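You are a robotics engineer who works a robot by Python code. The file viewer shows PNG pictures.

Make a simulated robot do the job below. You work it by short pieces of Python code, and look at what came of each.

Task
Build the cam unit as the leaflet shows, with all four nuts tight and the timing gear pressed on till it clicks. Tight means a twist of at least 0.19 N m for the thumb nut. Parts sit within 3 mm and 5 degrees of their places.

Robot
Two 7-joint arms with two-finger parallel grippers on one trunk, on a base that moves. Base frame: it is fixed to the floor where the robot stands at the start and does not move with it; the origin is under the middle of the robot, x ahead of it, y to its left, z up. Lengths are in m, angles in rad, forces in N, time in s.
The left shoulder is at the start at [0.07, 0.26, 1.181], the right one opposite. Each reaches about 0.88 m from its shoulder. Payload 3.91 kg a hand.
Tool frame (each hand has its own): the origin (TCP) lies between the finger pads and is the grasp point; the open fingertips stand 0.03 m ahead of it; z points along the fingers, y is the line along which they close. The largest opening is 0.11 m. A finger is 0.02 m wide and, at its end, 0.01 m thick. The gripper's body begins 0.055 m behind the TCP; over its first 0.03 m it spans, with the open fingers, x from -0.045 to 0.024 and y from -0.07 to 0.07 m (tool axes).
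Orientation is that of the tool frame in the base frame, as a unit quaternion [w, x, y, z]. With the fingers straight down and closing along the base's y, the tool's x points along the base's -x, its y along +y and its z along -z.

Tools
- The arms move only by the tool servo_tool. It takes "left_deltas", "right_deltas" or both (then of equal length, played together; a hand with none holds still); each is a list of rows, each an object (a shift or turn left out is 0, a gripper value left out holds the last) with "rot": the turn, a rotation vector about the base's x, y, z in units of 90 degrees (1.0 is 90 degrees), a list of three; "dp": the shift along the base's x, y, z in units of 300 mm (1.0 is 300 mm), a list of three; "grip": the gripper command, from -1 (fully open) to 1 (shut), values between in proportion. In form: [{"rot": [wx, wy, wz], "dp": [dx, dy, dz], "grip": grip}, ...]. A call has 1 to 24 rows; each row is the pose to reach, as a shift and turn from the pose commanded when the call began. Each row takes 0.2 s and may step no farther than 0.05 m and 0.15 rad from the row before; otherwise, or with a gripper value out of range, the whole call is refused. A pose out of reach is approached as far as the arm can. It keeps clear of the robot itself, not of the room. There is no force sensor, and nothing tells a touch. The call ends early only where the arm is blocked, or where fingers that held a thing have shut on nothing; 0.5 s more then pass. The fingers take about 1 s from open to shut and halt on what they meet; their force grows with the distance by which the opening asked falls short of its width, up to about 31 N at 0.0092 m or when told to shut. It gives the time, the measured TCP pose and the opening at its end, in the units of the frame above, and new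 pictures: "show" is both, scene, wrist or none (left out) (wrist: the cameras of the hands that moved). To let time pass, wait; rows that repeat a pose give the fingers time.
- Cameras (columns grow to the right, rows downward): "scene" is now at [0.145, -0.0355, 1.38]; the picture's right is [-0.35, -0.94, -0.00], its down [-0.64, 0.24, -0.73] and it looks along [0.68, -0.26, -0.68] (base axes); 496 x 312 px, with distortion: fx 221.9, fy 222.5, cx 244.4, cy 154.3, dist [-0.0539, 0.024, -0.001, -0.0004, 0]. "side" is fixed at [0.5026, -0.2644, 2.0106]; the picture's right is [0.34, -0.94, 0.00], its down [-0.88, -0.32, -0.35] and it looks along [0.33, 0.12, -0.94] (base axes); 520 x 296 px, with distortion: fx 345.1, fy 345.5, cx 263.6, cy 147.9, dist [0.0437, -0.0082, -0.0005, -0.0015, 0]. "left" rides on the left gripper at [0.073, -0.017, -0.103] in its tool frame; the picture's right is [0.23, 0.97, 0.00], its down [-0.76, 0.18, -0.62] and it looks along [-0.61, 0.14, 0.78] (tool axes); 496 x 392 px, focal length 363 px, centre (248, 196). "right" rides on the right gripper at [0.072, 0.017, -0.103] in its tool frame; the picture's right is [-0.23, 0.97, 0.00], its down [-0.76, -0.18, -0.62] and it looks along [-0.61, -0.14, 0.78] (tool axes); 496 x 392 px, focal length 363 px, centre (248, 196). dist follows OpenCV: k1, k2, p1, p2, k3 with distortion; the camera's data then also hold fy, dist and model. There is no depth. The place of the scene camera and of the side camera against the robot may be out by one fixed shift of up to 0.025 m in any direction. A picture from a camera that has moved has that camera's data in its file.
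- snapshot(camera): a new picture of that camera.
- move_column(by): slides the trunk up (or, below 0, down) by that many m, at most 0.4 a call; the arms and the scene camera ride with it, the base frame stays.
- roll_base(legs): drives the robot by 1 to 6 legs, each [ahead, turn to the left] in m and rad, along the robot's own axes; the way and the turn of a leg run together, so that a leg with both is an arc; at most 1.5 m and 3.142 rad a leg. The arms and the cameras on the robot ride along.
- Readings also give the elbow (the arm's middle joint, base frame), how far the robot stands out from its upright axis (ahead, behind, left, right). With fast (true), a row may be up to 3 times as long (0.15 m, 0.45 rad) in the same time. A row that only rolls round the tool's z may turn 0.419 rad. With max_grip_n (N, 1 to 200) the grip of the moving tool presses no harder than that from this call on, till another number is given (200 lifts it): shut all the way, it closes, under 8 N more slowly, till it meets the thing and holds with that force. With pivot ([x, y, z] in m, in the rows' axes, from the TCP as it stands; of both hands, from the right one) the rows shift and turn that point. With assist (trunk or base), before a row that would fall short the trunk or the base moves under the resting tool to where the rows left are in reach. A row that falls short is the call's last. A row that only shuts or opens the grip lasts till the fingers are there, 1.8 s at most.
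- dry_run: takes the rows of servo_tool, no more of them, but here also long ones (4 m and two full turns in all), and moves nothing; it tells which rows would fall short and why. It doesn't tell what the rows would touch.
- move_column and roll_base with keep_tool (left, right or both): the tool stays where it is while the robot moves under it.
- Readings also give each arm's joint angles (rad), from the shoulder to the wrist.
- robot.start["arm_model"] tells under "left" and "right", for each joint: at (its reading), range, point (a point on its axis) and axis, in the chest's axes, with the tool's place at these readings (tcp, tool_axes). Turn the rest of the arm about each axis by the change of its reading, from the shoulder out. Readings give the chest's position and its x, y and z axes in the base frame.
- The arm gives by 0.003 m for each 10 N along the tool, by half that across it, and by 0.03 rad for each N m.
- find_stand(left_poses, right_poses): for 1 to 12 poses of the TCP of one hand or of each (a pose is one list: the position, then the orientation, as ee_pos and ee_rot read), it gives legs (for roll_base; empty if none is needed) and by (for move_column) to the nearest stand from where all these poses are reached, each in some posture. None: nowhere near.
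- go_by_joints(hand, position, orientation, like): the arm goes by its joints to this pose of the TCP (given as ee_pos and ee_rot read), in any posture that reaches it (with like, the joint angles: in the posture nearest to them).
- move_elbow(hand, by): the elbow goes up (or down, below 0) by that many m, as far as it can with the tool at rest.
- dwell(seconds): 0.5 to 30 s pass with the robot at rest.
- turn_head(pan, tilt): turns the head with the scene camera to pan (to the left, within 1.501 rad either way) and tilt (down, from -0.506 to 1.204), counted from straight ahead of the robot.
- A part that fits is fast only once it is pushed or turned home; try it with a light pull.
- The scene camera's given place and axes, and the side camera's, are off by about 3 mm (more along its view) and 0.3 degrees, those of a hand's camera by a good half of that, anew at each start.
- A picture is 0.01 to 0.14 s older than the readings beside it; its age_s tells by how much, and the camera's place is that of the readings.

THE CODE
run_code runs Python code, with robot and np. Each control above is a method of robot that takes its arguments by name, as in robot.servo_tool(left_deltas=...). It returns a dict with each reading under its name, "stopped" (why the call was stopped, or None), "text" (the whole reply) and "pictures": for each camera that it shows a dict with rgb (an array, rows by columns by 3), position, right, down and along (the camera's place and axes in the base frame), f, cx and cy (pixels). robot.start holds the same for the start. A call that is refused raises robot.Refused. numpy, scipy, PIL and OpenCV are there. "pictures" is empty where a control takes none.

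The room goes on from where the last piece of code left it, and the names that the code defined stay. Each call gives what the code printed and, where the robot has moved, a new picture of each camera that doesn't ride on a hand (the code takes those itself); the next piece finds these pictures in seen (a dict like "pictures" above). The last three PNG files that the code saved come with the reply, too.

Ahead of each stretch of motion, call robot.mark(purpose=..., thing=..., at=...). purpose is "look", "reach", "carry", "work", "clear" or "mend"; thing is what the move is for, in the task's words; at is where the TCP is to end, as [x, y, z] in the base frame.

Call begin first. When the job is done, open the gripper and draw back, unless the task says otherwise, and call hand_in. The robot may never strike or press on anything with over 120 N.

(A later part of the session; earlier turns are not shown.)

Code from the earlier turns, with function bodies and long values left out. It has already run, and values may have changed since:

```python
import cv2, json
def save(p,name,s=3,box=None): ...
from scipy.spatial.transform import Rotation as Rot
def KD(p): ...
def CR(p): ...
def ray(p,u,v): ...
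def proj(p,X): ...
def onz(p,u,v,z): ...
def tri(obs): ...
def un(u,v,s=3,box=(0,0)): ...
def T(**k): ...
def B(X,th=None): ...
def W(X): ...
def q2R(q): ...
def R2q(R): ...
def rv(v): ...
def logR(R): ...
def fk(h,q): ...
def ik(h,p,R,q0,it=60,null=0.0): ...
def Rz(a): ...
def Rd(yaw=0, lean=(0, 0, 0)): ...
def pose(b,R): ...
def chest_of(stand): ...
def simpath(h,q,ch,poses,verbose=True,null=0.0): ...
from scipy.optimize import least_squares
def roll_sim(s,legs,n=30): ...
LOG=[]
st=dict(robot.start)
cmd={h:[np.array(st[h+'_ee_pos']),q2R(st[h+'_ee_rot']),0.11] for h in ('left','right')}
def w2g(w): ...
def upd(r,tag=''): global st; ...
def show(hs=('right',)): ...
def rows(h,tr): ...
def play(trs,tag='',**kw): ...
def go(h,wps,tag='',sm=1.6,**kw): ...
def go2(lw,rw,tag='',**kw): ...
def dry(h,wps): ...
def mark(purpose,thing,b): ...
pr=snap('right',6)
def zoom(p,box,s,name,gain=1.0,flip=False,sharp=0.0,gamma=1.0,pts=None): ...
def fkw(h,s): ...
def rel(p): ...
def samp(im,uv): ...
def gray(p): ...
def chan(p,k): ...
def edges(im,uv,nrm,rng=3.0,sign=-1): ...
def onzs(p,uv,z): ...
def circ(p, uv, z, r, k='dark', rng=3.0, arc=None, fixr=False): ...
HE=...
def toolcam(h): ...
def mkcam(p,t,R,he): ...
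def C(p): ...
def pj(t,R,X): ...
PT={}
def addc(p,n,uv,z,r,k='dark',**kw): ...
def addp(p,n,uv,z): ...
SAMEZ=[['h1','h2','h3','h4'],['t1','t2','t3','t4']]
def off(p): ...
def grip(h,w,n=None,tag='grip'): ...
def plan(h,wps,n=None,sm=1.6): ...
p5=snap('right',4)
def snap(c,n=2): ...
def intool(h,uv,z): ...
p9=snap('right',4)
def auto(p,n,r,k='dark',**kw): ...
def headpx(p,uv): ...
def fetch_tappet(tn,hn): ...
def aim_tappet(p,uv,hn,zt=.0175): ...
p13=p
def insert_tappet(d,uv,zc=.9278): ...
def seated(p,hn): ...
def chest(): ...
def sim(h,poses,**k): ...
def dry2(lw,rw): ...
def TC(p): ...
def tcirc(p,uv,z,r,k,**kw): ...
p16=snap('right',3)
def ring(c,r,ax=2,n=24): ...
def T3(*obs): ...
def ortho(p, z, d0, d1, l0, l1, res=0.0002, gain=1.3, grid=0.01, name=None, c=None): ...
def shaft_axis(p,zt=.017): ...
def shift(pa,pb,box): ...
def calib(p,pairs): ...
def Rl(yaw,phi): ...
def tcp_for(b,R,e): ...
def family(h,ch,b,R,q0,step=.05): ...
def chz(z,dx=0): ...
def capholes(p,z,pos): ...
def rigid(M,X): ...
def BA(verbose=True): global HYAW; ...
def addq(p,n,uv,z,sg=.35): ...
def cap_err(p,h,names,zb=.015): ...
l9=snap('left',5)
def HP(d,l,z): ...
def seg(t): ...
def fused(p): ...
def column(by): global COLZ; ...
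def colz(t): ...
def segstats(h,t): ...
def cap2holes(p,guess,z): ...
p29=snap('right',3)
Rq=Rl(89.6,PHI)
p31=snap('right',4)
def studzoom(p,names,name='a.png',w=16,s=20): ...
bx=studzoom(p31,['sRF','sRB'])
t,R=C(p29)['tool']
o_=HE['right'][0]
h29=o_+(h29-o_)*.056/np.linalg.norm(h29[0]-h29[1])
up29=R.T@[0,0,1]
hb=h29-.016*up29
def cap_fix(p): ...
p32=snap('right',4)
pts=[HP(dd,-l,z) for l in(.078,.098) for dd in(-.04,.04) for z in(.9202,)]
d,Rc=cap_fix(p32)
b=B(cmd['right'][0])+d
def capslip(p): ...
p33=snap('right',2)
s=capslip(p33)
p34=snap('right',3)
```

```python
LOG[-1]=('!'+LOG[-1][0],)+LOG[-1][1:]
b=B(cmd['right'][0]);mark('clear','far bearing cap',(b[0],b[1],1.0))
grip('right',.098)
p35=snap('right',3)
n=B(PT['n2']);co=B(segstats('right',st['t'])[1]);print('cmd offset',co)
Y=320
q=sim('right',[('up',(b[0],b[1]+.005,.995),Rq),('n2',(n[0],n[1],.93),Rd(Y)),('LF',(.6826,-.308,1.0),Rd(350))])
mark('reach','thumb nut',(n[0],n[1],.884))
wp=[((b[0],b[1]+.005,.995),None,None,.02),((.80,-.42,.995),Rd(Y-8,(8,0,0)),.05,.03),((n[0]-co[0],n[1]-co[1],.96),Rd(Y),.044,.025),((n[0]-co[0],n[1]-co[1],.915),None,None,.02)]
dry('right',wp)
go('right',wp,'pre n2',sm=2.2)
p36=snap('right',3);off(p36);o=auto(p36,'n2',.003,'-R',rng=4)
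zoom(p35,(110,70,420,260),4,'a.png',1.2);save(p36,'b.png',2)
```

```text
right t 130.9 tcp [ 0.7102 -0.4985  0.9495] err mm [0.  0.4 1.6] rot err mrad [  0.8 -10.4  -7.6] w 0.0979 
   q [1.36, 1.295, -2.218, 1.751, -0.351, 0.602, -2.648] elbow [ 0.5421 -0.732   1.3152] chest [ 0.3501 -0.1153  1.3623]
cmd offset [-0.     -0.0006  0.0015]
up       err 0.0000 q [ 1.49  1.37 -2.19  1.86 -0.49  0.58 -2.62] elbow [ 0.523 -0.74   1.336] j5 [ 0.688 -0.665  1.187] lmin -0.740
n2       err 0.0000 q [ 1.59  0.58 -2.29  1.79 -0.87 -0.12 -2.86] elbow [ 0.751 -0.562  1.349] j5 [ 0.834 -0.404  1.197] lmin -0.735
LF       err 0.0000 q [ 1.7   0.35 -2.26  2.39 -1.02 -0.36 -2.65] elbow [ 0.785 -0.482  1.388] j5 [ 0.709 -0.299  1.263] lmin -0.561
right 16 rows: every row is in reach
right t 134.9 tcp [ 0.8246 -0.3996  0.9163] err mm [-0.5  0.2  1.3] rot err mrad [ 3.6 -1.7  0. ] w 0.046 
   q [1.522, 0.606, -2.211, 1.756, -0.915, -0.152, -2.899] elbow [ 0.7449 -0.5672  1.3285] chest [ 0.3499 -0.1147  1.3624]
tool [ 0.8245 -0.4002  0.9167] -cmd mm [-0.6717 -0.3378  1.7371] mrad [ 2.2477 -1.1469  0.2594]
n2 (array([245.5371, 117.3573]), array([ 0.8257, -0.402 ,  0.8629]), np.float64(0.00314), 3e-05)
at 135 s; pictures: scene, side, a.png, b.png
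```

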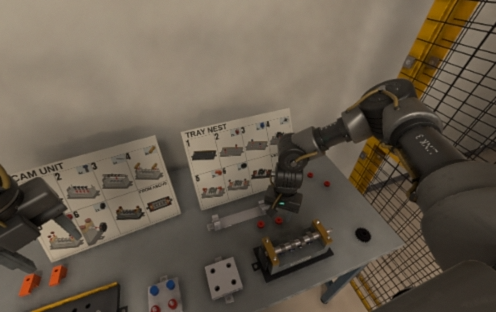

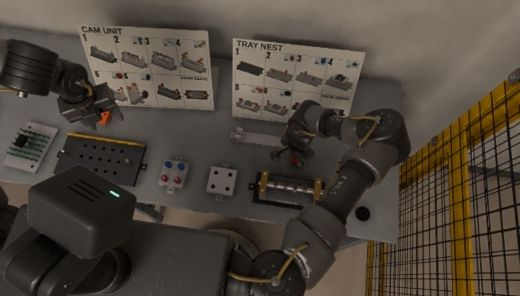

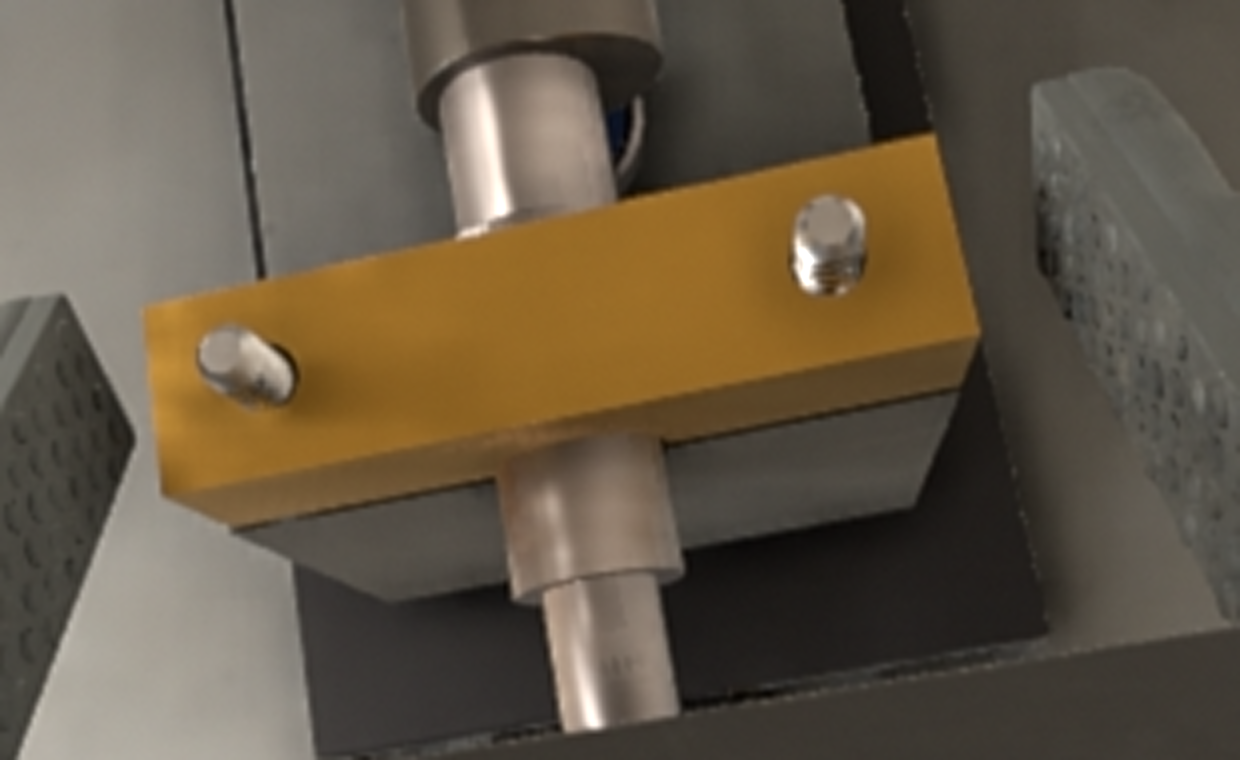

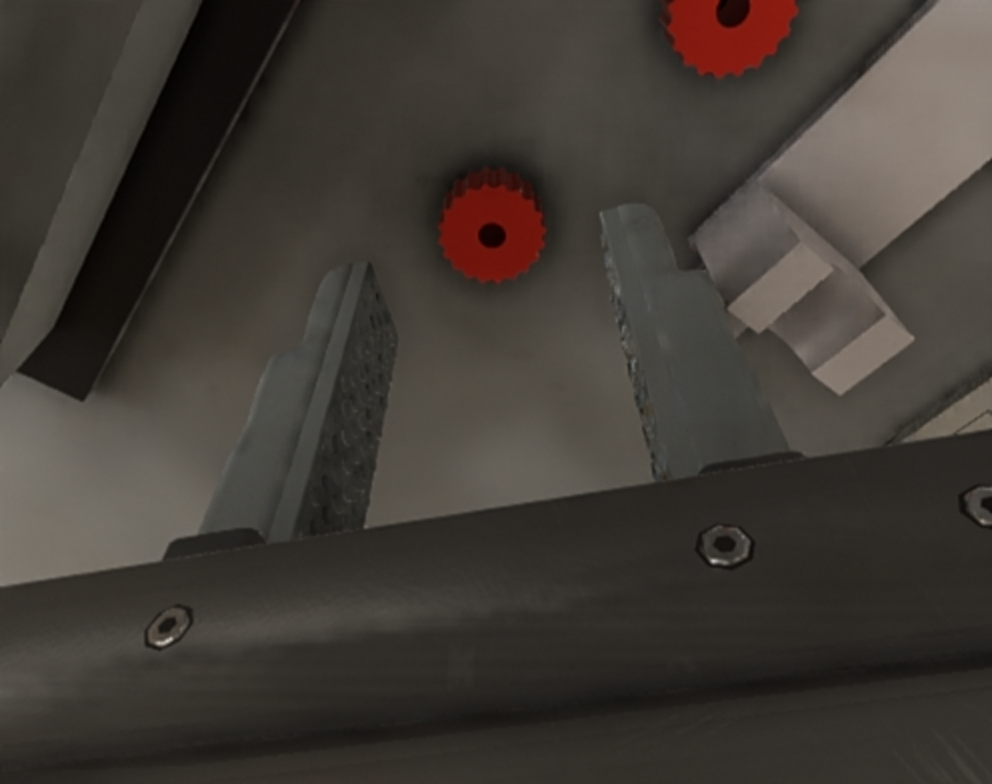

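```python
auto(p36,'n1',.003,'-R',rng=4,arc=[(200,440)])
BA('n');off(p36)
for pp in (p5,p9,p13,p16,p31,p32,p36): print(pp['id'],circ(C(pp),proj(C(pp),PT['n2'])[0],PT['n2'][2],.0125,'red',rng=2.5,arc=[(np.degrees(np.arctan2(*B(PT['n2']-C(pp)['position'])[1::-1]))-95,np.degrees(np.arctan2(*B(PT['n2']-C(pp)['position'])[1::-1]))+95)]))
zoom(p36,(205,70,285,150),10,'a.png',2,sharp=.7)
```

```text
n1 (array([366.0631,   4.2198]), array([ 0.8345, -0.336 ,  0.8629]), np.float64(0.0032), 2e-05)
cost 128.2 HE [-0.37 -0.16  1.92  0.47  1.21  1.1  -0.12  0.08  0.75  2.06 -3.44 -3.24] odo [-1.2  1.5 -1.4 -0.5  0.5 -0.3 -0.1 -1.1] housing [ 0.7104 -0.3966  0.    ] -0.42783238701795434
big []
n1 [ 0.8341 -0.3349  0.8634] [0.3 0.3 0.5]
n2 [ 0.8252 -0.4009  0.8634] [0.3 0.3 0.4]
n3 [ 0.9726 -0.6248  0.8634] [0.4 0.5 0.5]
n4 [ 0.9069 -0.6644  0.8634] [0.4 0.4 0.5]
tool [ 0.8241 -0.3992  0.9168] -cmd mm [-1.0457  0.6088  1.8326] mrad [ 2.4992 -1.0517  0.3345]
7 (array([89.1186, 84.1613]), array([ 0.8251, -0.401 ,  0.8634]), np.float64(0.01218), 0.00012)
14 (array([ 96.5272, 171.1242]), array([ 0.825 , -0.4011,  0.8634]), np.float64(0.01218), 0.0001)
20 (array([ 69.9042, 133.587 ]), array([ 0.825 , -0.401 ,  0.8634]), np.float64(0.01215), 0.00012)
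36 (array([10.3333, 29.0259]), array([ 0.8245, -0.4019,  0.8634]), np.float64(0.01325), 0.00019)
63 (array([392.8882,  15.0393]), array([ 0.825 , -0.4011,  0.8634]), np.float64(0.01222), 0.00012)
64 (array([419.8609,  48.6602]), array([ 0.8251, -0.401 ,  0.8634]), np.float64(0.01219), 0.00014)
68 (array([245.5532, 117.3673]), array([ 0.8253, -0.4008,  0.8634]), np.float64(0.01207), 0.00022)
at 135 s; pictures: a.png
```

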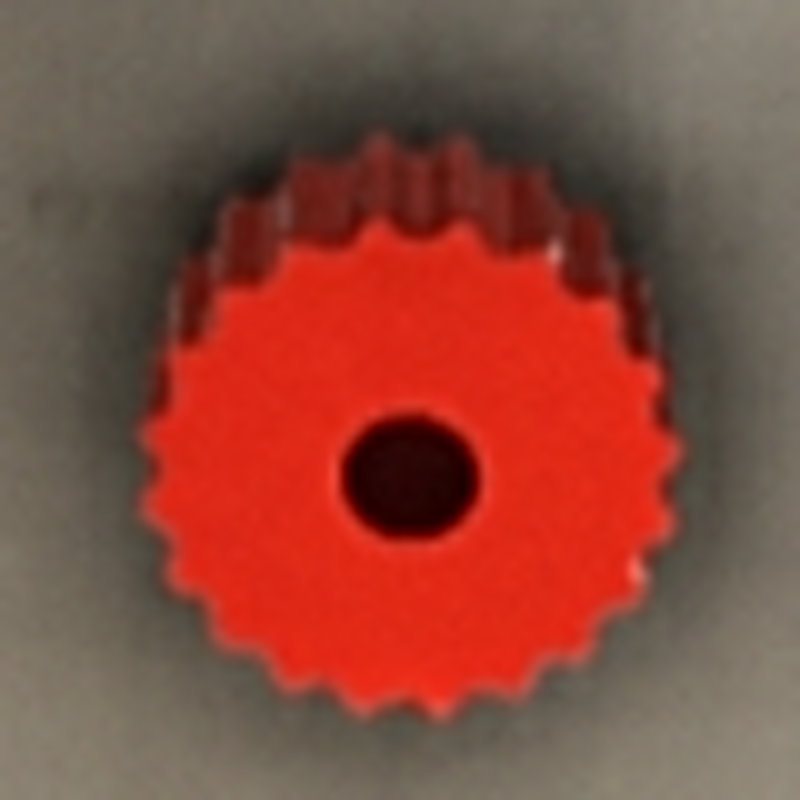

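```python
RN=.01213
def nut_tool(p,z,uv=None):
    uv=proj(toolcam('right'),np.array([0,0,z]))[0] if uv is None else uv
    o=tcirc(p,uv,z,.0031,'-R',rng=5);return o
def nut_rim(p,z):
    # centre, height in the tool frame (from the rim's size) and tooth phase
    o=nut_tool(p,z);c=toolcam('right');a=np.radians(np.arange(0,360,1.5));n=np.c_[np.cos(a),np.sin(a),0*a]
    u=proj(c,o[1]+RN*n);nn=proj(c,o[1]+1.05*RN*n)-u;nn/=np.linalg.norm(nn,axis=1)[:,None]
    e,g=edges(chan(p,'red'),u,nn,4);X=onzs(c,e,z)-o[1];r=np.hypot(X[:,0],X[:,1]);ad=np.degrees(a)
    m=(abs(ad-180)<=45)&(ad!=135);rm=r[m].mean();ph=np.degrees(np.angle(((r-rm)*np.exp(20j*a))[m].sum()))/20
    X3=c['position']+(o[1]-c['position'])*RN/rm
    return X3,ph,o
def pick_nut(p,name):
    t,R=C(p)['tool'];o=circ(C(p),proj(C(p),PT[name])[0],PT[name][2],.0031,'-R',rng=4);d=o[1]-B(t+R@[0,0,.02]);b=B(cmd['right'][0]);zc=b[2]+PT[name][2]+.0197-t[2]
    go('right',[((b[0]+d[0],b[1]+d[1],zc+.012),None,.04,.012),((b[0]+d[0],b[1]+d[1],zc),None,None,.01)],'down nut')
    q=snap('right',2);X,ph,o=nut_rim(q,.0197);print('nut in tool',X*1e3,o[1]*1e3)
    assert abs(o[1][:2]).max()<.003
    if abs(o[1][0])>.0005: play({'right':[(cmd['right'][0]+cmd['right'][1]@[o[1][0],0,0],cmd['right'][1],.034)]},'trim')
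    grip('right',0.0,200)
    q=snap('right',3);X,ph,o=nut_rim(q,.0197);print('held',X*1e3,o[1]*1e3,ph);assert st['right_width']>.022
    return q
p37=pick_nut(p36,'n2')
s=B(PT['sLF']);b=B(cmd['right'][0]);co=B(segstats('right',st['t'])[1]);s=s-co
mark('carry','thumb nut',(s[0],s[1],.975))
wp=[((b[0],b[1],.93),None,None,.022),((.79,-.375,1.005),Rd(335),None,.03),((s[0],s[1],1.018),Rd(362),None,.028)]
dry('right',wp+[(s[0],s[1],.968)])
go('right',wp,'carry n2',sm=2.2)
p38=snap('right',4);off(p38);print(nut_rim(p38,.0197))
save(p37,'b.png',2);zoom(p38,(0,0,496,290),3,'a.png',1.3,pts=proj(C(p38),np.array([PT['sLF'],PT['sLB']])))
```

```text
right t 136.1 tcp [ 0.8259 -0.4015  0.8834] err mm [-0.4 -0.   2.1] rot err mrad [ 1.8 -0.9  0. ] w 0.0398 
   q [1.459, 0.576, -2.243, 1.672, -0.846, -0.159, -2.943] elbow [ 0.7481 -0.5581  1.3033] chest [ 0.3501 -0.1149  1.3627]
nut in tool [-0.0042 -0.069  20.2997] [ 0.3534  0.017  19.7   ]
right t 136.9 tcp [ 0.8259 -0.4015  0.8832] err mm [-0.4 -0.   1.9] rot err mrad [ 1.8 -0.9  0. ] w 0.0236 
   q [1.459, 0.576, -2.243, 1.67, -0.845, -0.159, -2.943] elbow [ 0.7481 -0.5581  1.3033] chest [ 0.35   -0.1148  1.3627]
held [ 0.121   0.0128 20.0027] [ 0.3017  0.0562 19.7   ] 6.426348721276783
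right 13 rows: every row is in reach
right t 140.2 tcp [ 0.6824 -0.3085  1.0193] err mm [-0.8 -0.6  1.3] rot err mrad [ 5.8 -2.5  0.7] w 0.0236 
   q [1.707, 0.396, -2.175, 2.429, -1.091, -0.321, -2.829] elbow [ 0.7801 -0.4956  1.3957] chest [ 0.3492 -0.1143  1.3618]
tool [ 0.6825 -0.3087  1.0196] -cmd mm [-0.6241 -0.8229  1.5728] mrad [ 6.0478 -1.9083  1.6413]
(array([-0.0016, -0.0004,  0.0228]), np.float64(6.571675589833665), (array([245.7237, 151.1126]), array([0.0003, 0.0001, 0.0197]), np.float64(0.00322), 3e-05))
at 140 s; pictures: scene, side, b.png, a.png
```

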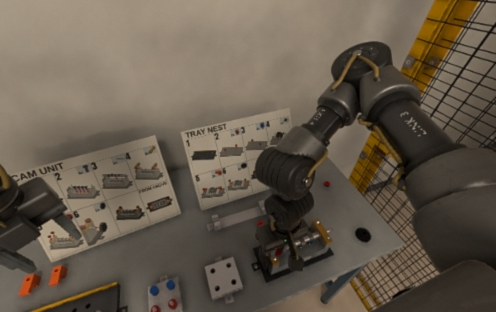

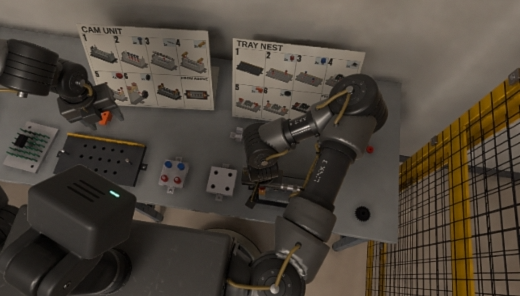

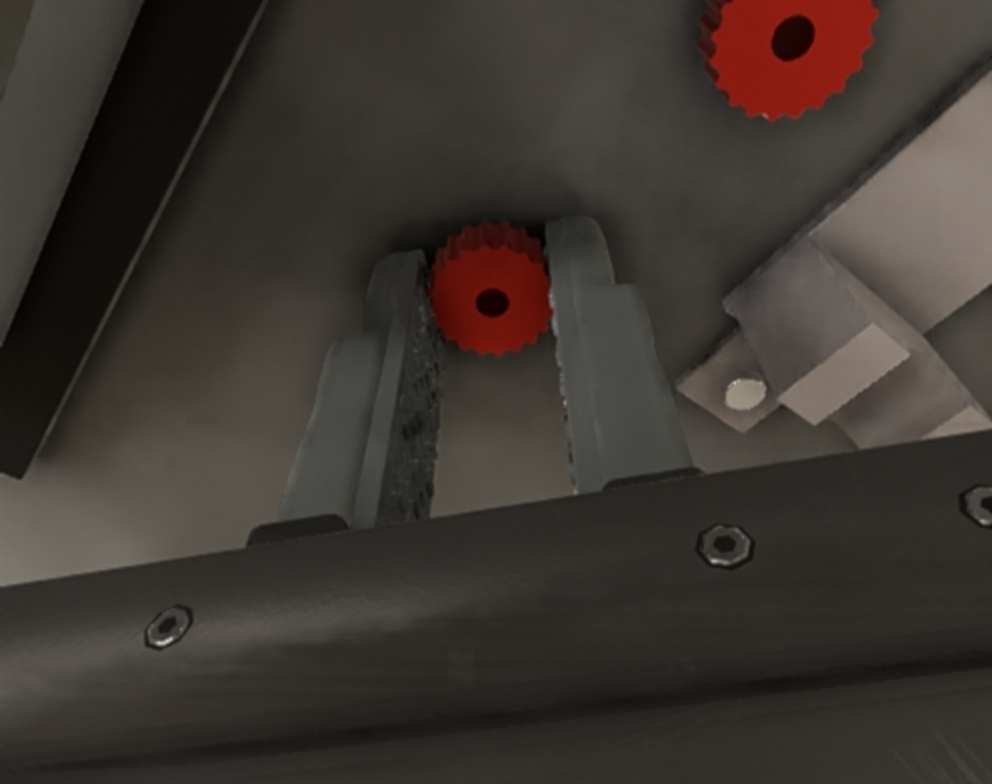

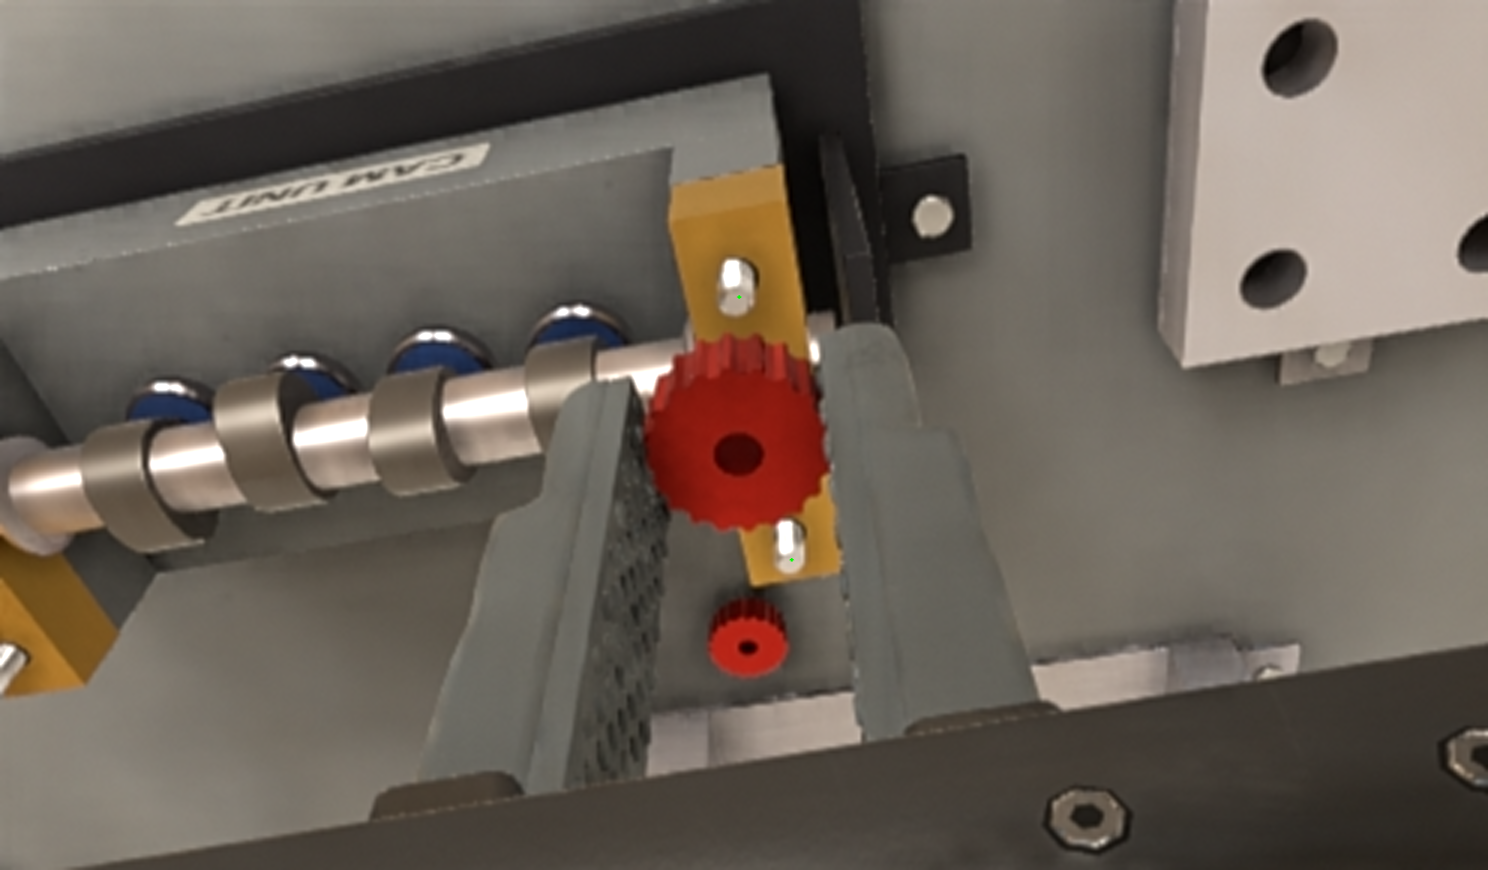

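```python
auto(p38,'o2',.0075,rng=4);auto(p38,'o4',.0075,rng=4);auto(p38,'n1',.0029,'-R',rng=3)
addc(p38,'scL',un(932,216),.855,.005,'g',rng=2);addc(l9,'scL',un(544,115),.855,.005,'g',rng=2);SAMEZ.append(['scL','scR'])
auto(p37,'n1',.0032,'-R',rng=5);auto(p37,'n2',.0032,'-R',rng=5)
BA('s');off(p38);bx=studzoom(p38,['sLF','sLB'])
```

```text
o2 (array([432.8233,  19.2869]), array([ 0.6872, -0.1877,  0.8718]), np.float64(0.00758), 7e-05)
o4 (array([424.0154,  92.8368]), array([ 0.7369, -0.188 ,  0.8718]), np.float64(0.00751), 7e-05)
n1 (array([248.8568, 215.409 ]), array([ 0.835 , -0.3352,  0.8634]), np.float64(0.00275), 6e-05)
scL (array([310.4433,  71.7984]), array([ 0.7122, -0.2652,  0.855 ]), np.float64(0.00486), 0.0001)
scL (array([180.8402,  37.9055]), array([ 0.7111, -0.264 ,  0.855 ]), np.float64(0.00491), 0.00012)
n1 (array([395.9429,  18.7799]), array([ 0.8345, -0.3359,  0.8634]), np.float64(0.00321), 2e-05)
n2 (array([245.73  , 151.1225]), array([ 0.8257, -0.4017,  0.8634]), np.float64(0.00317), 2e-05)
cost 137.4 HE [-0.36 -0.16  1.78  0.86  1.26  1.52 -0.12  0.04  0.73  2.05 -3.19 -3.08] odo [-1.2  1.3 -1.2 -0.5  0.8 -0.6 -0.1 -0.6] housing [ 0.7105 -0.397   0.    ] -0.42724565992315644
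big []
sLB [ 0.7391 -0.3093  0.949 ] [0.3 0.3 0.4]
sLF [ 0.6832 -0.3088  0.949 ] [0.3 0.3 0.4]
sRB [ 0.7378 -0.4853  0.949 ] [0.3 0.3 0.4]
sRF [ 0.6819 -0.4847  0.949 ] [0.3 0.3 0.4]
scL [ 0.7114 -0.2647  0.8558] [0.3 0.3 0.6]
scR [ 0.7091 -0.5288  0.8558] [0.3 0.3 0.6]
tool [ 0.6822 -0.3085  1.0195] -cmd mm [-0.968  -0.5615  1.4924] mrad [ 6.3306 -1.5524  1.1549]
at 140 s; pictures: a.png
```

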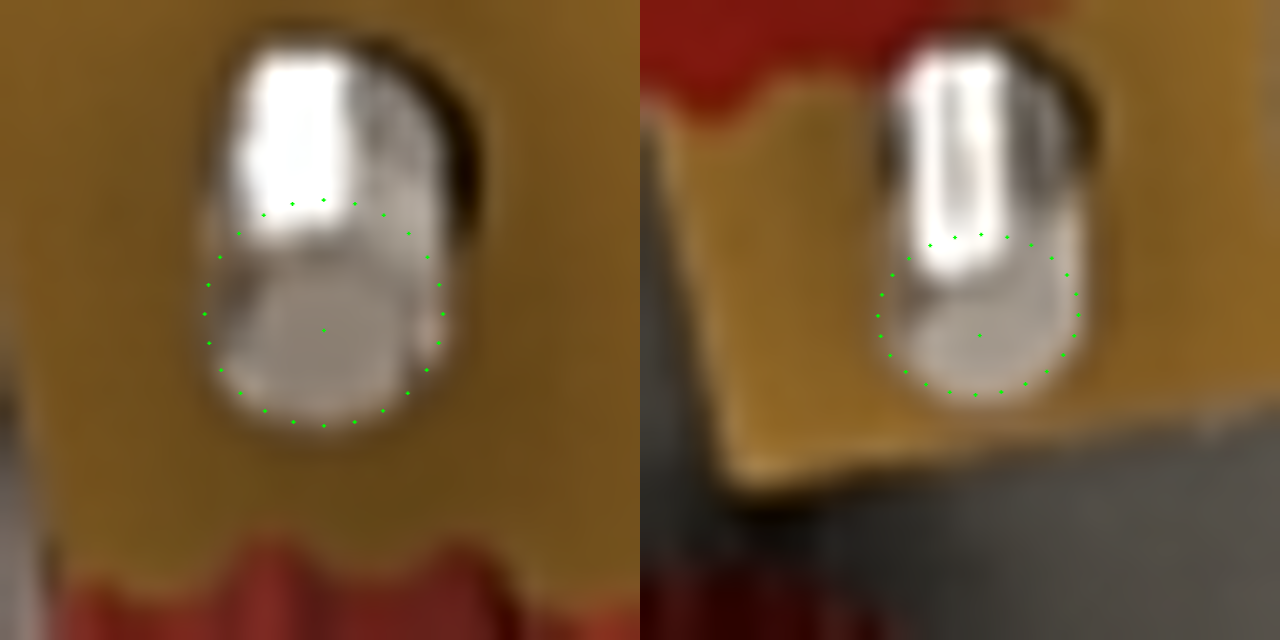

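```python
FEAT={'o2':(.0075,'dark'),'o4':(.0075,'dark'),'o1':(.0075,'dark'),'o3':(.0075,'dark'),'scL':(.0049,'g'),'scR':(.0049,'g'),'n1':(.003,'-R')}
def hidden(p,uv,m=0):
    u,v=uv;w=p['st']['right_width']/2
    if not(m<u<495-m and m<v<293-.158*u-m): return True
    c=toolcam('right')
    for sg in(-1,1):
        P_=np.array([[x,sg*(w+y),z] for x in(-.011,.011) for y,z in[(0,.03),(.01,.03),(.017,.002),(.019,-.05),(0,-.05)]])
        if cv2.pointPolygonTest(cv2.convexHull(proj(c,P_).astype(np.float32)),(float(u),float(v)),True)>-m: return True
    return np.hypot(u-245,v-145)<38+m
def reg(p,extra=(),quiet=False):
    p.pop('ba',None);t0,R0_=fused(p);ob=list(extra)
    for n,(r,k) in FEAT.items():
        c=C(p);uv=proj(c,PT[n])[0];m=r*363/np.linalg.norm(PT[n]-c['position'])+2
        if (PT[n]-c['position'])@c['along']<.05 or hidden(p,uv,m): continue
        o=circ(c,uv,PT[n][2],r,k,rng=4)
        if abs(o[2]-r)<.0004 and o[3]<.00025: ob.append((PT[n],o[0],n))
    e=HE['right']
    def res(x):
        R=rv(x[3:])@R0_;return np.r_[np.ravel([(pj(t0+x[:3]+R@e[0],R@e[1],o[0])-o[1])/.35 for o in ob]),x[:3]/.0006,x[3:]/.0011]
    s=least_squares(res,np.zeros(6),x_scale=1e-3);p['ba']=(t0+s.x[:3],rv(s.x[3:])@R0_)
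    if not quiet: print('reg',[o[2] for o in ob],'cost %.1f'%(2*s.cost),end=' ');off(p)
def nut_aim(p,sn):
    e=nut_tool(p,.0197)[1];t,R=C(p)['tool'];d=B(PT[sn]-(t+R@(e+[0,0,.0138])));print('nut',e*1e3,'stud-nut mm',d*1e3);return d
d=nut_aim(p38,'sLF');b=B(cmd['right'][0])+d
Rc=rv(W((-.004,.001,0)))@cmd['right'][1]
go('right',[((b[0],b[1]+.0001,b[2]+.012),Rc,None,.013),((b[0],b[1]+.0001,b[2]+.003),None,None,.007)],'to stud')
p39=snap('right',3);reg(p39);d=nut_aim(p39,'sLF');save(p39,'a.png',2)
```

```text
nut [ 0.2947  0.0647 19.7   ] stud-nut mm [  1.2433  -0.6073 -37.0173]
right t 141.5 tcp [ 0.6843 -0.3084  0.9847] err mm [-0.1  0.   0.7] rot err mrad [ 6.  -1.2  2.7] w 0.0236 
   q [1.627, 0.387, -2.218, 2.358, -1.059, -0.393, -2.894] elbow [ 0.7812 -0.4912  1.3658] chest [ 0.3494 -0.1146  1.3619]
reg ['o2', 'o4', 'scL', 'n1'] cost 3.2 tool [ 0.6833 -0.309   0.9856] -cmd mm [-1.0664 -0.5295  1.6291] mrad [ 7.8854 -2.6263  1.8221]
nut [ 0.2916  0.0603 19.7   ] stud-nut mm [ 0.0925 -0.0456 -3.1361]
at 142 s; pictures: scene, side, a.png
```

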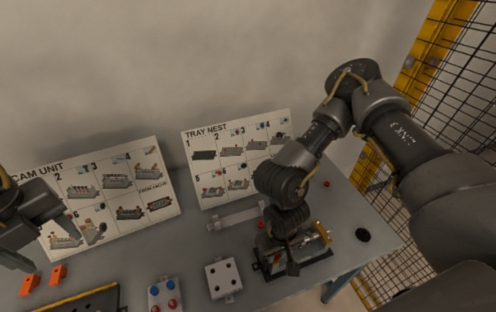

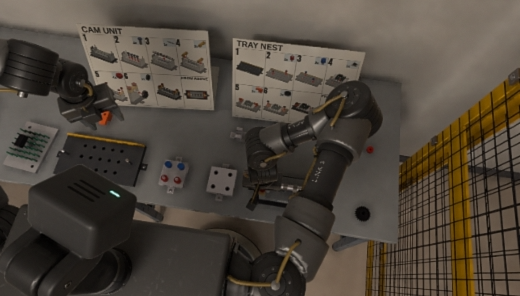

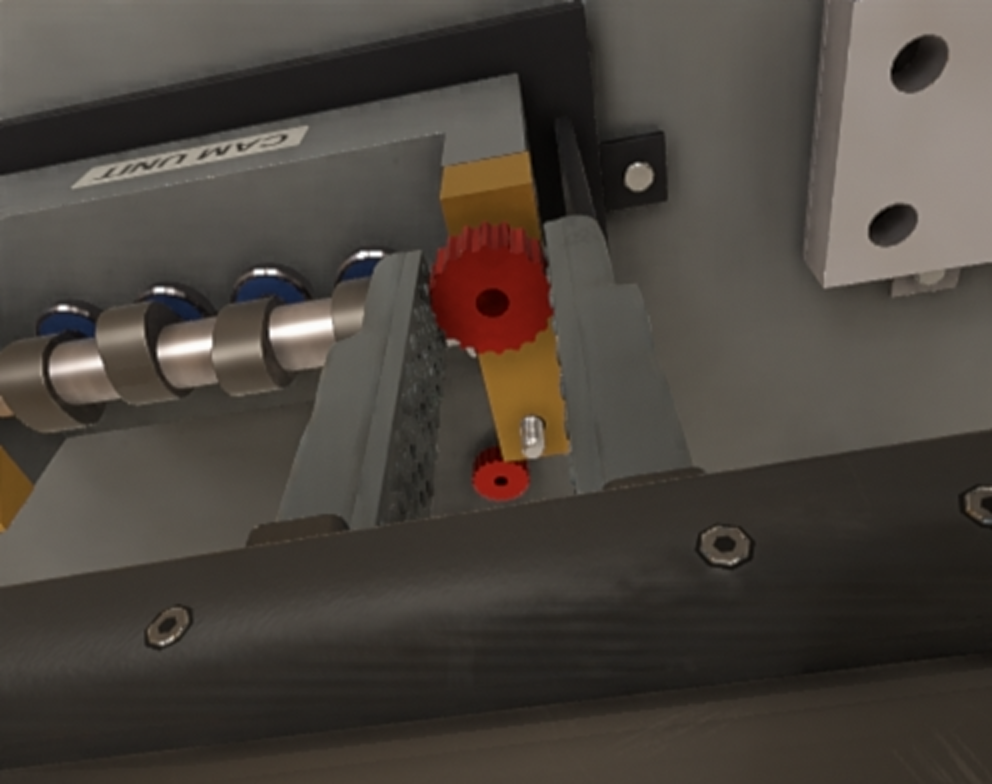

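```python
b=B(cmd['right'][0])+d;ZT=b[2];print('cmd z at tip',ZT)
go('right',[((b[0],b[1],ZT-.005),None,None,.003)],'!on stud',sm=1)
p40=snap('right',3);reg(p40);d=nut_aim(p40,'sLF')
if d[2]>.0042:
    go('right',[((b[0],b[1],ZT-.009),None,None,.003)],'!on stud',sm=1)
    p40=snap('right',3);reg(p40);d=nut_aim(p40,'sLF')
save(p40,'a.png',2)
```

```text
cmd z at tip 0.9808465357642687
right t 142.6 tcp [ 0.6836 -0.3085  0.9771] err mm [-0.9 -0.   1.3] rot err mrad [ 6.  -1.2  2.7] w 0.024 
   q [1.606, 0.387, -2.224, 2.339, -1.056, -0.403, -2.911] elbow [ 0.7859 -0.4919  1.3567] chest [ 0.3492 -0.1148  1.3618]
reg ['o2', 'o4', 'scL', 'n1'] cost 3.9 tool [ 0.6836 -0.3088  0.9777] -cmd mm [-0.8612 -0.327   1.8953] mrad [ 6.5593 -1.9677  1.1315]
nut [ 0.5308  0.1398 19.7   ] stud-nut mm [ 0.0587 -0.2291  4.734 ]
right t 143.2 tcp [ 0.6837 -0.3084  0.9771] err mm [-0.8  0.1  5.3] rot err mrad [ 4.  -1.   2.7] w 0.0237 
   q [1.604, 0.387, -2.222, 2.335, -1.058, -0.403, -2.913] elbow [ 0.7859 -0.4919  1.3567] chest [ 0.3499 -0.1144  1.3619]
reg ['o2', 'o4', 'scL', 'n1'] cost 4.3 tool [ 0.6836 -0.3087  0.9776] -cmd mm [-0.916  -0.2281  5.7744] mrad [ 5.1084 -2.6908  1.142 ]
nut [ 0.5334  0.0977 19.7   ] stud-nut mm [ 0.0905 -0.2372  4.8555]
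at 143 s; pictures: scene, side, a.png
```

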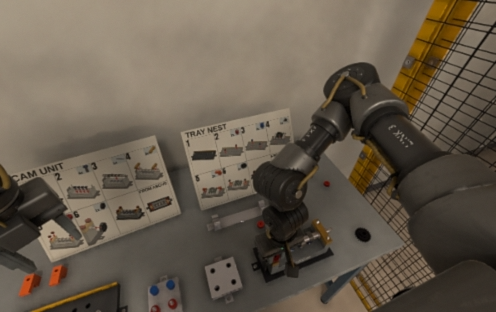

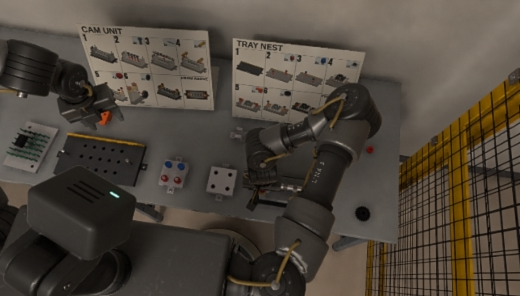

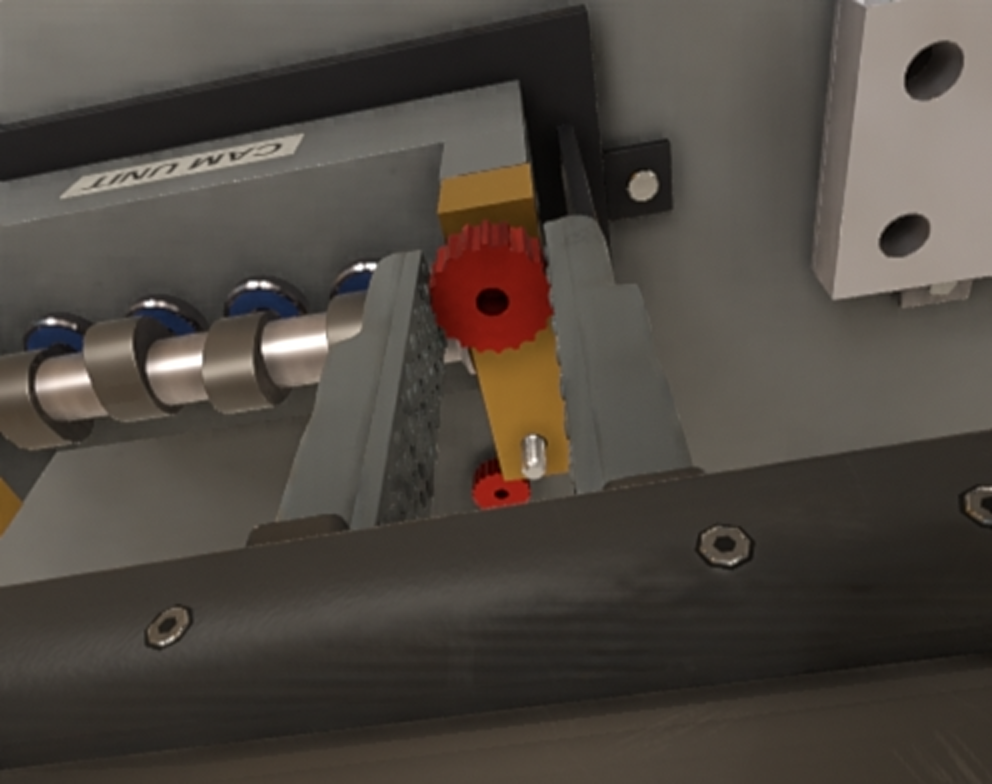

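```python
def spin_tr(ang,dz=0.0,w=None,rate=.405,start=None,dxy=(0,0)):
    p0,Ra,w0=start or cmd['right'];n=int(np.ceil(abs(ang)/rate+.8));v=np.ones(n);v[0]=v[-1]=.6;s=np.cumsum(v)/v.sum()
    return [(p0+W((*dxy,dz))*k,Rz(ang*k)@Ra,w0 if w is None else w) for k in s]
def j7(): return st['right_joint angles'][6]
def stroke(to=2.92,dz=0.0,**kw):
    a=-(to-j7());tr=spin_tr(a,dz,**kw);play({'right':tr},'!stroke');show(('right',));return a
a=stroke()
p41=snap('right',3);reg(p41);d=nut_aim(p41,'sLF');print(a,nut_rim(p40,.0197)[1],nut_rim(p41,.0197)[1]);save(p41,'a.png',2);print(st['text'][-400:])
```

```text
right t 146.9 tcp [ 0.6835 -0.3078  0.9768] err mm [-1.   0.6  5. ] rot err mrad [5.7 3.1 3.1] w 0.0236 
   q [1.576, 0.405, -2.185, 2.328, -1.094, -0.401, 2.911] elbow [ 0.7827 -0.4996  1.3476] chest [ 0.3486 -0.1146  1.3629]
reg ['o2', 'o4', 'o3'] cost 0.8 tool [ 0.6839 -0.3082  0.976 ] -cmd mm [-0.6432  0.3034  4.1836] mrad [6.1555 1.9806 2.8907]
nut [ 0.331   0.0951 19.7   ] stud-nut mm [-0.2872 -0.653   6.4452]
-5.833 6.68241482537515 8.261793609710846
11]
right_elbow: [0.8653, -0.3367, 1.3476]
right joints allow a turn about the tool's z of: [0.0, -5.934]
trunk travel left (down, up): [-0.872, 0.068]
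robot x, y, heading: [0.3667, -0.0445, 0.207]
stands out: [0.501, 0.284, 0.521, 0.462]
chest position: [0.3643, -0.0442, 1.3629]
chest axes: [[0.9797, 0.2005, 0.0008], [-0.2005, 0.9797, -0.0002], [-0.0008, 0.0, 1.0]]
head pan, tilt: [-0.358, 0.752]
at 147 s; pictures: scene, side, a.png
```

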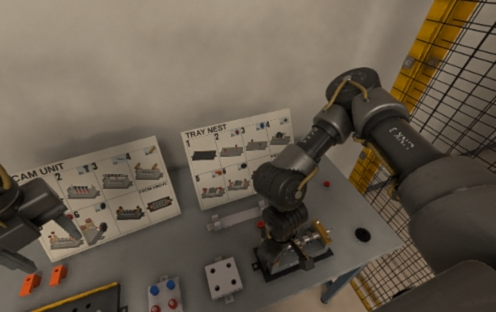

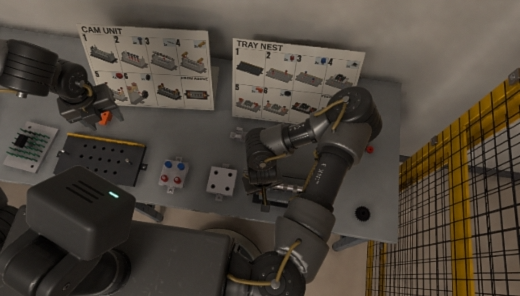

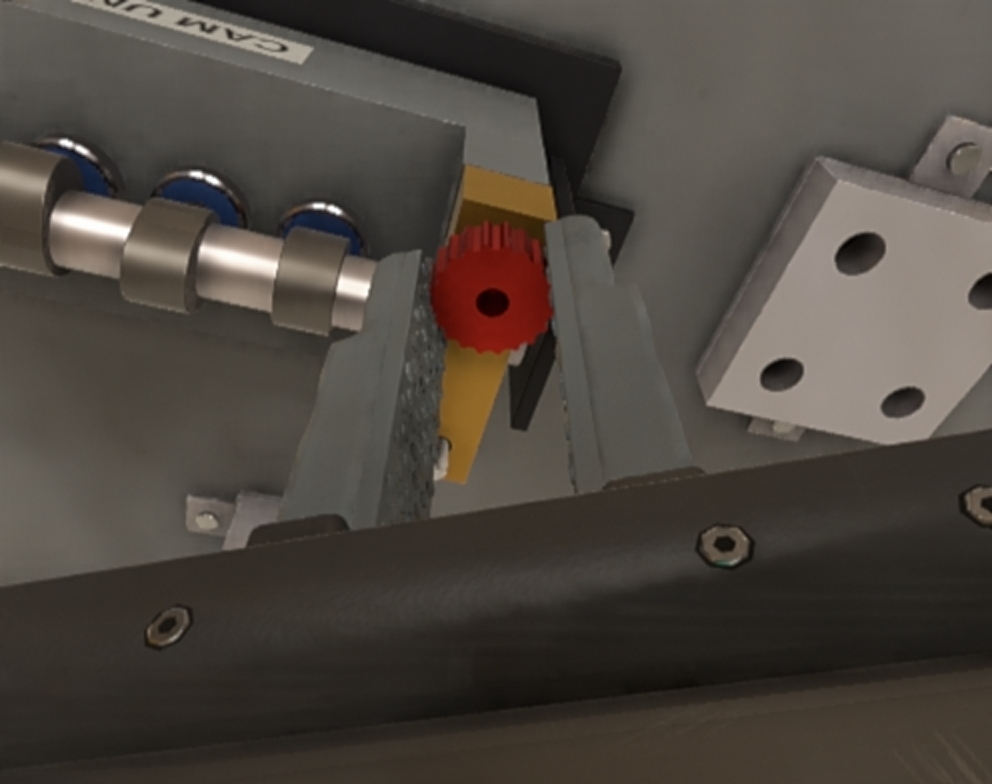

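```python
def nut_top(p,sn):
    uv=nut_tool(p,.0197)[0];o,dv=ray(C(p),*uv);s=(PT[sn][:2]-o[:2])@dv[:2]/(dv[:2]@dv[:2]);return (o+s*dv)[2]
def regrip(dz=0.0,dxy=(0,0),to=-2.92):
    p0,Ra,_=cmd['right'];tr=[(p0,Ra,.034)];tr+=spin_tr(j7()-to,dz,start=tr[0],dxy=dxy);tr.append((tr[-1][0],tr[-1][1],0.0))
    play({'right':tr},'!regrip')
def state(sn,tag=''):
    p=snap('right',3);reg(p,quiet=True);X,ph,o=nut_rim(p,.0197);t,R=C(p)['tool'];c=cmd['right']
    s=dict(p=p,ph=ph,e=o[1],z=t[2],top=nut_top(p,sn),off=B(t-c[0]),yaw=B(logR(R@c[1].T))[2],j7=j7(),w=st['right_width'])
    print(f"{tag:8s} t {st['t']} j7 {j7():.3f} w {s['w']} tcp z {t[2]:.4f} off {(s['off']*1e3).round(1)} yaw err {s['yaw']*1e3:.1f} nut {(o[1][:2]*1e3).round(2)} top {s['top']:.4f} phase {ph:.1f}");return s
s0=state('sLF','after 1')
mark('work','thumb nut',(.6835,-.3088,.97))
regrip(dz=+.0024,dxy=(-.0003,-.0003));s1=state('sLF','regrip')
assert .022<s1['w']<.026
stroke(2.90,-.0015);s2=state('sLF','after 2')
save(np.hstack([x['p']['rgb'][40:260,120:380] for x in (s1,s2)]),'a.png',3)
```

```text
after 1  t 146.9 j7 2.911 w 0.0236 tcp z 0.9760 off [-0.6  0.3  4.2] yaw err 2.9 nut [0.33 0.09] top 0.9571 phase 8.3
regrip   t 151.4 j7 -2.904 w 0.0223 tcp z 0.9757 off [-0.3 -0.1  1.5] yaw err 1.3 nut [ 0.29 -0.09] top 0.9568 phase -4.8
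right t 155.0 tcp [ 0.6826 -0.3075  0.974 ] err mm [-1.6  1.3  1.3] rot err mrad [ 6.3 -0.7 -0.4] w 0.0223 
   q [1.566, 0.407, -2.18, 2.33, -1.101, -0.412, 2.89] elbow [ 0.7782 -0.4971  1.346 ] chest [ 0.3498 -0.1145  1.3628]
after 2  t 155.0 j7 2.890 w 0.0223 tcp z 0.9746 off [-0.4  0.6  1.8] yaw err -0.8 nut [ 0.3  -0.05] top 0.9558 phase -4.7
at 155 s; pictures: scene, side, a.png
```

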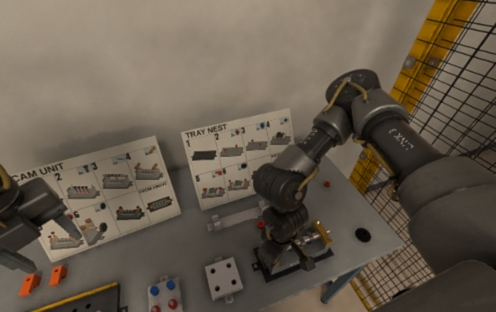

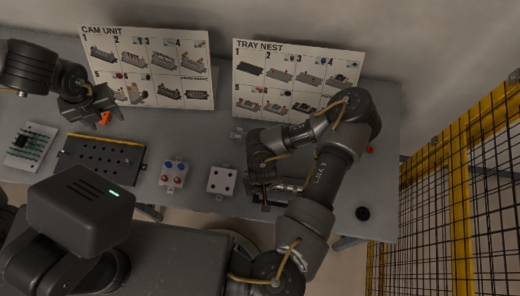

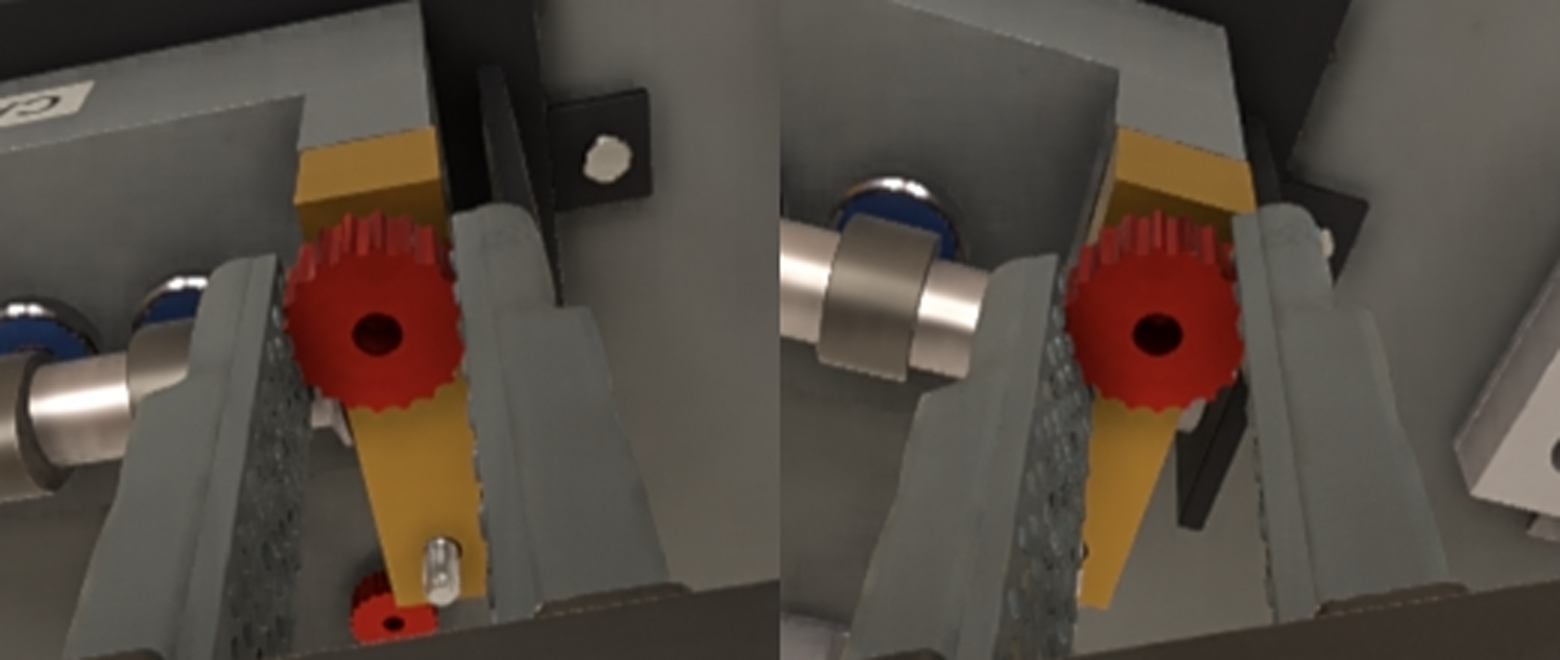

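```python
def dph(a,b): return (b['ph']-a['ph']+9)%18-9
S=[s0,s1,s2]
for k in range(3,6):
    regrip(dz=float(np.clip(S[-1]['off'][2]-.0016,-.0005,.0005))*.7);S.append(state('sLF','regrip'));assert .021<S[-1]['w']<.026
    stroke(2.90,-.0012);S.append(state('sLF',f'after {k}'));print('slip',dph(S[-2],S[-1]))
    if abs(dph(S[-2],S[-1]))>2 or S[-1]['yaw']>.008: break
save(np.hstack([x['p']['rgb'][40:260,120:380] for x in S[-2:]]),'a.png',3)
```

```text
regrip   t 159.8 j7 -2.920 w 0.0239 tcp z 0.9741 off [-0.   0.1  1.2] yaw err 1.4 nut [ 0.04 -0.17] top 0.9560 phase 4.2
right t 163.4 tcp [ 0.6838 -0.3091  0.9735] err mm [-0.4 -0.4  1.8] rot err mrad [ 6.3 -0.8 -1.2] w 0.0239 
   q [1.566, 0.407, -2.176, 2.33, -1.103, -0.412, 2.901] elbow [ 0.7754 -0.4983  1.342 ] chest [ 0.3505 -0.1128  1.362 ]
after 3  t 163.4 j7 2.901 w 0.0239 tcp z 0.9734 off [-0.3  0.2  1.7] yaw err -1.7 nut [-0.   -0.18] top 0.9551 phase 4.0
slip -0.25084523728408925
regrip   t 168.2 j7 -2.929 w 0.0232 tcp z 0.9735 off [0.2 0.2 1.7] yaw err 5.2 nut [ 0.35 -0.09] top 0.9553 phase -4.0
right t 171.8 tcp [ 0.6824 -0.3079  0.9716] err mm [-1.8  0.8  1. ] rot err mrad [ 4.3 -1.1 -3.3] w 0.0223 
   q [1.567, 0.403, -2.19, 2.327, -1.091, -0.414, 2.906] elbow [ 0.7814 -0.499   1.3451] chest [ 0.3492 -0.1141  1.3616]
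after 4  t 171.8 j7 2.906 w 0.0223 tcp z 0.9725 off [-0.8  0.3  1.9] yaw err -3.1 nut [-0.76 -0.12] top 0.9545 phase 2.6
slip 6.630277677843306
at 172 s; pictures: scene, side, a.png
```

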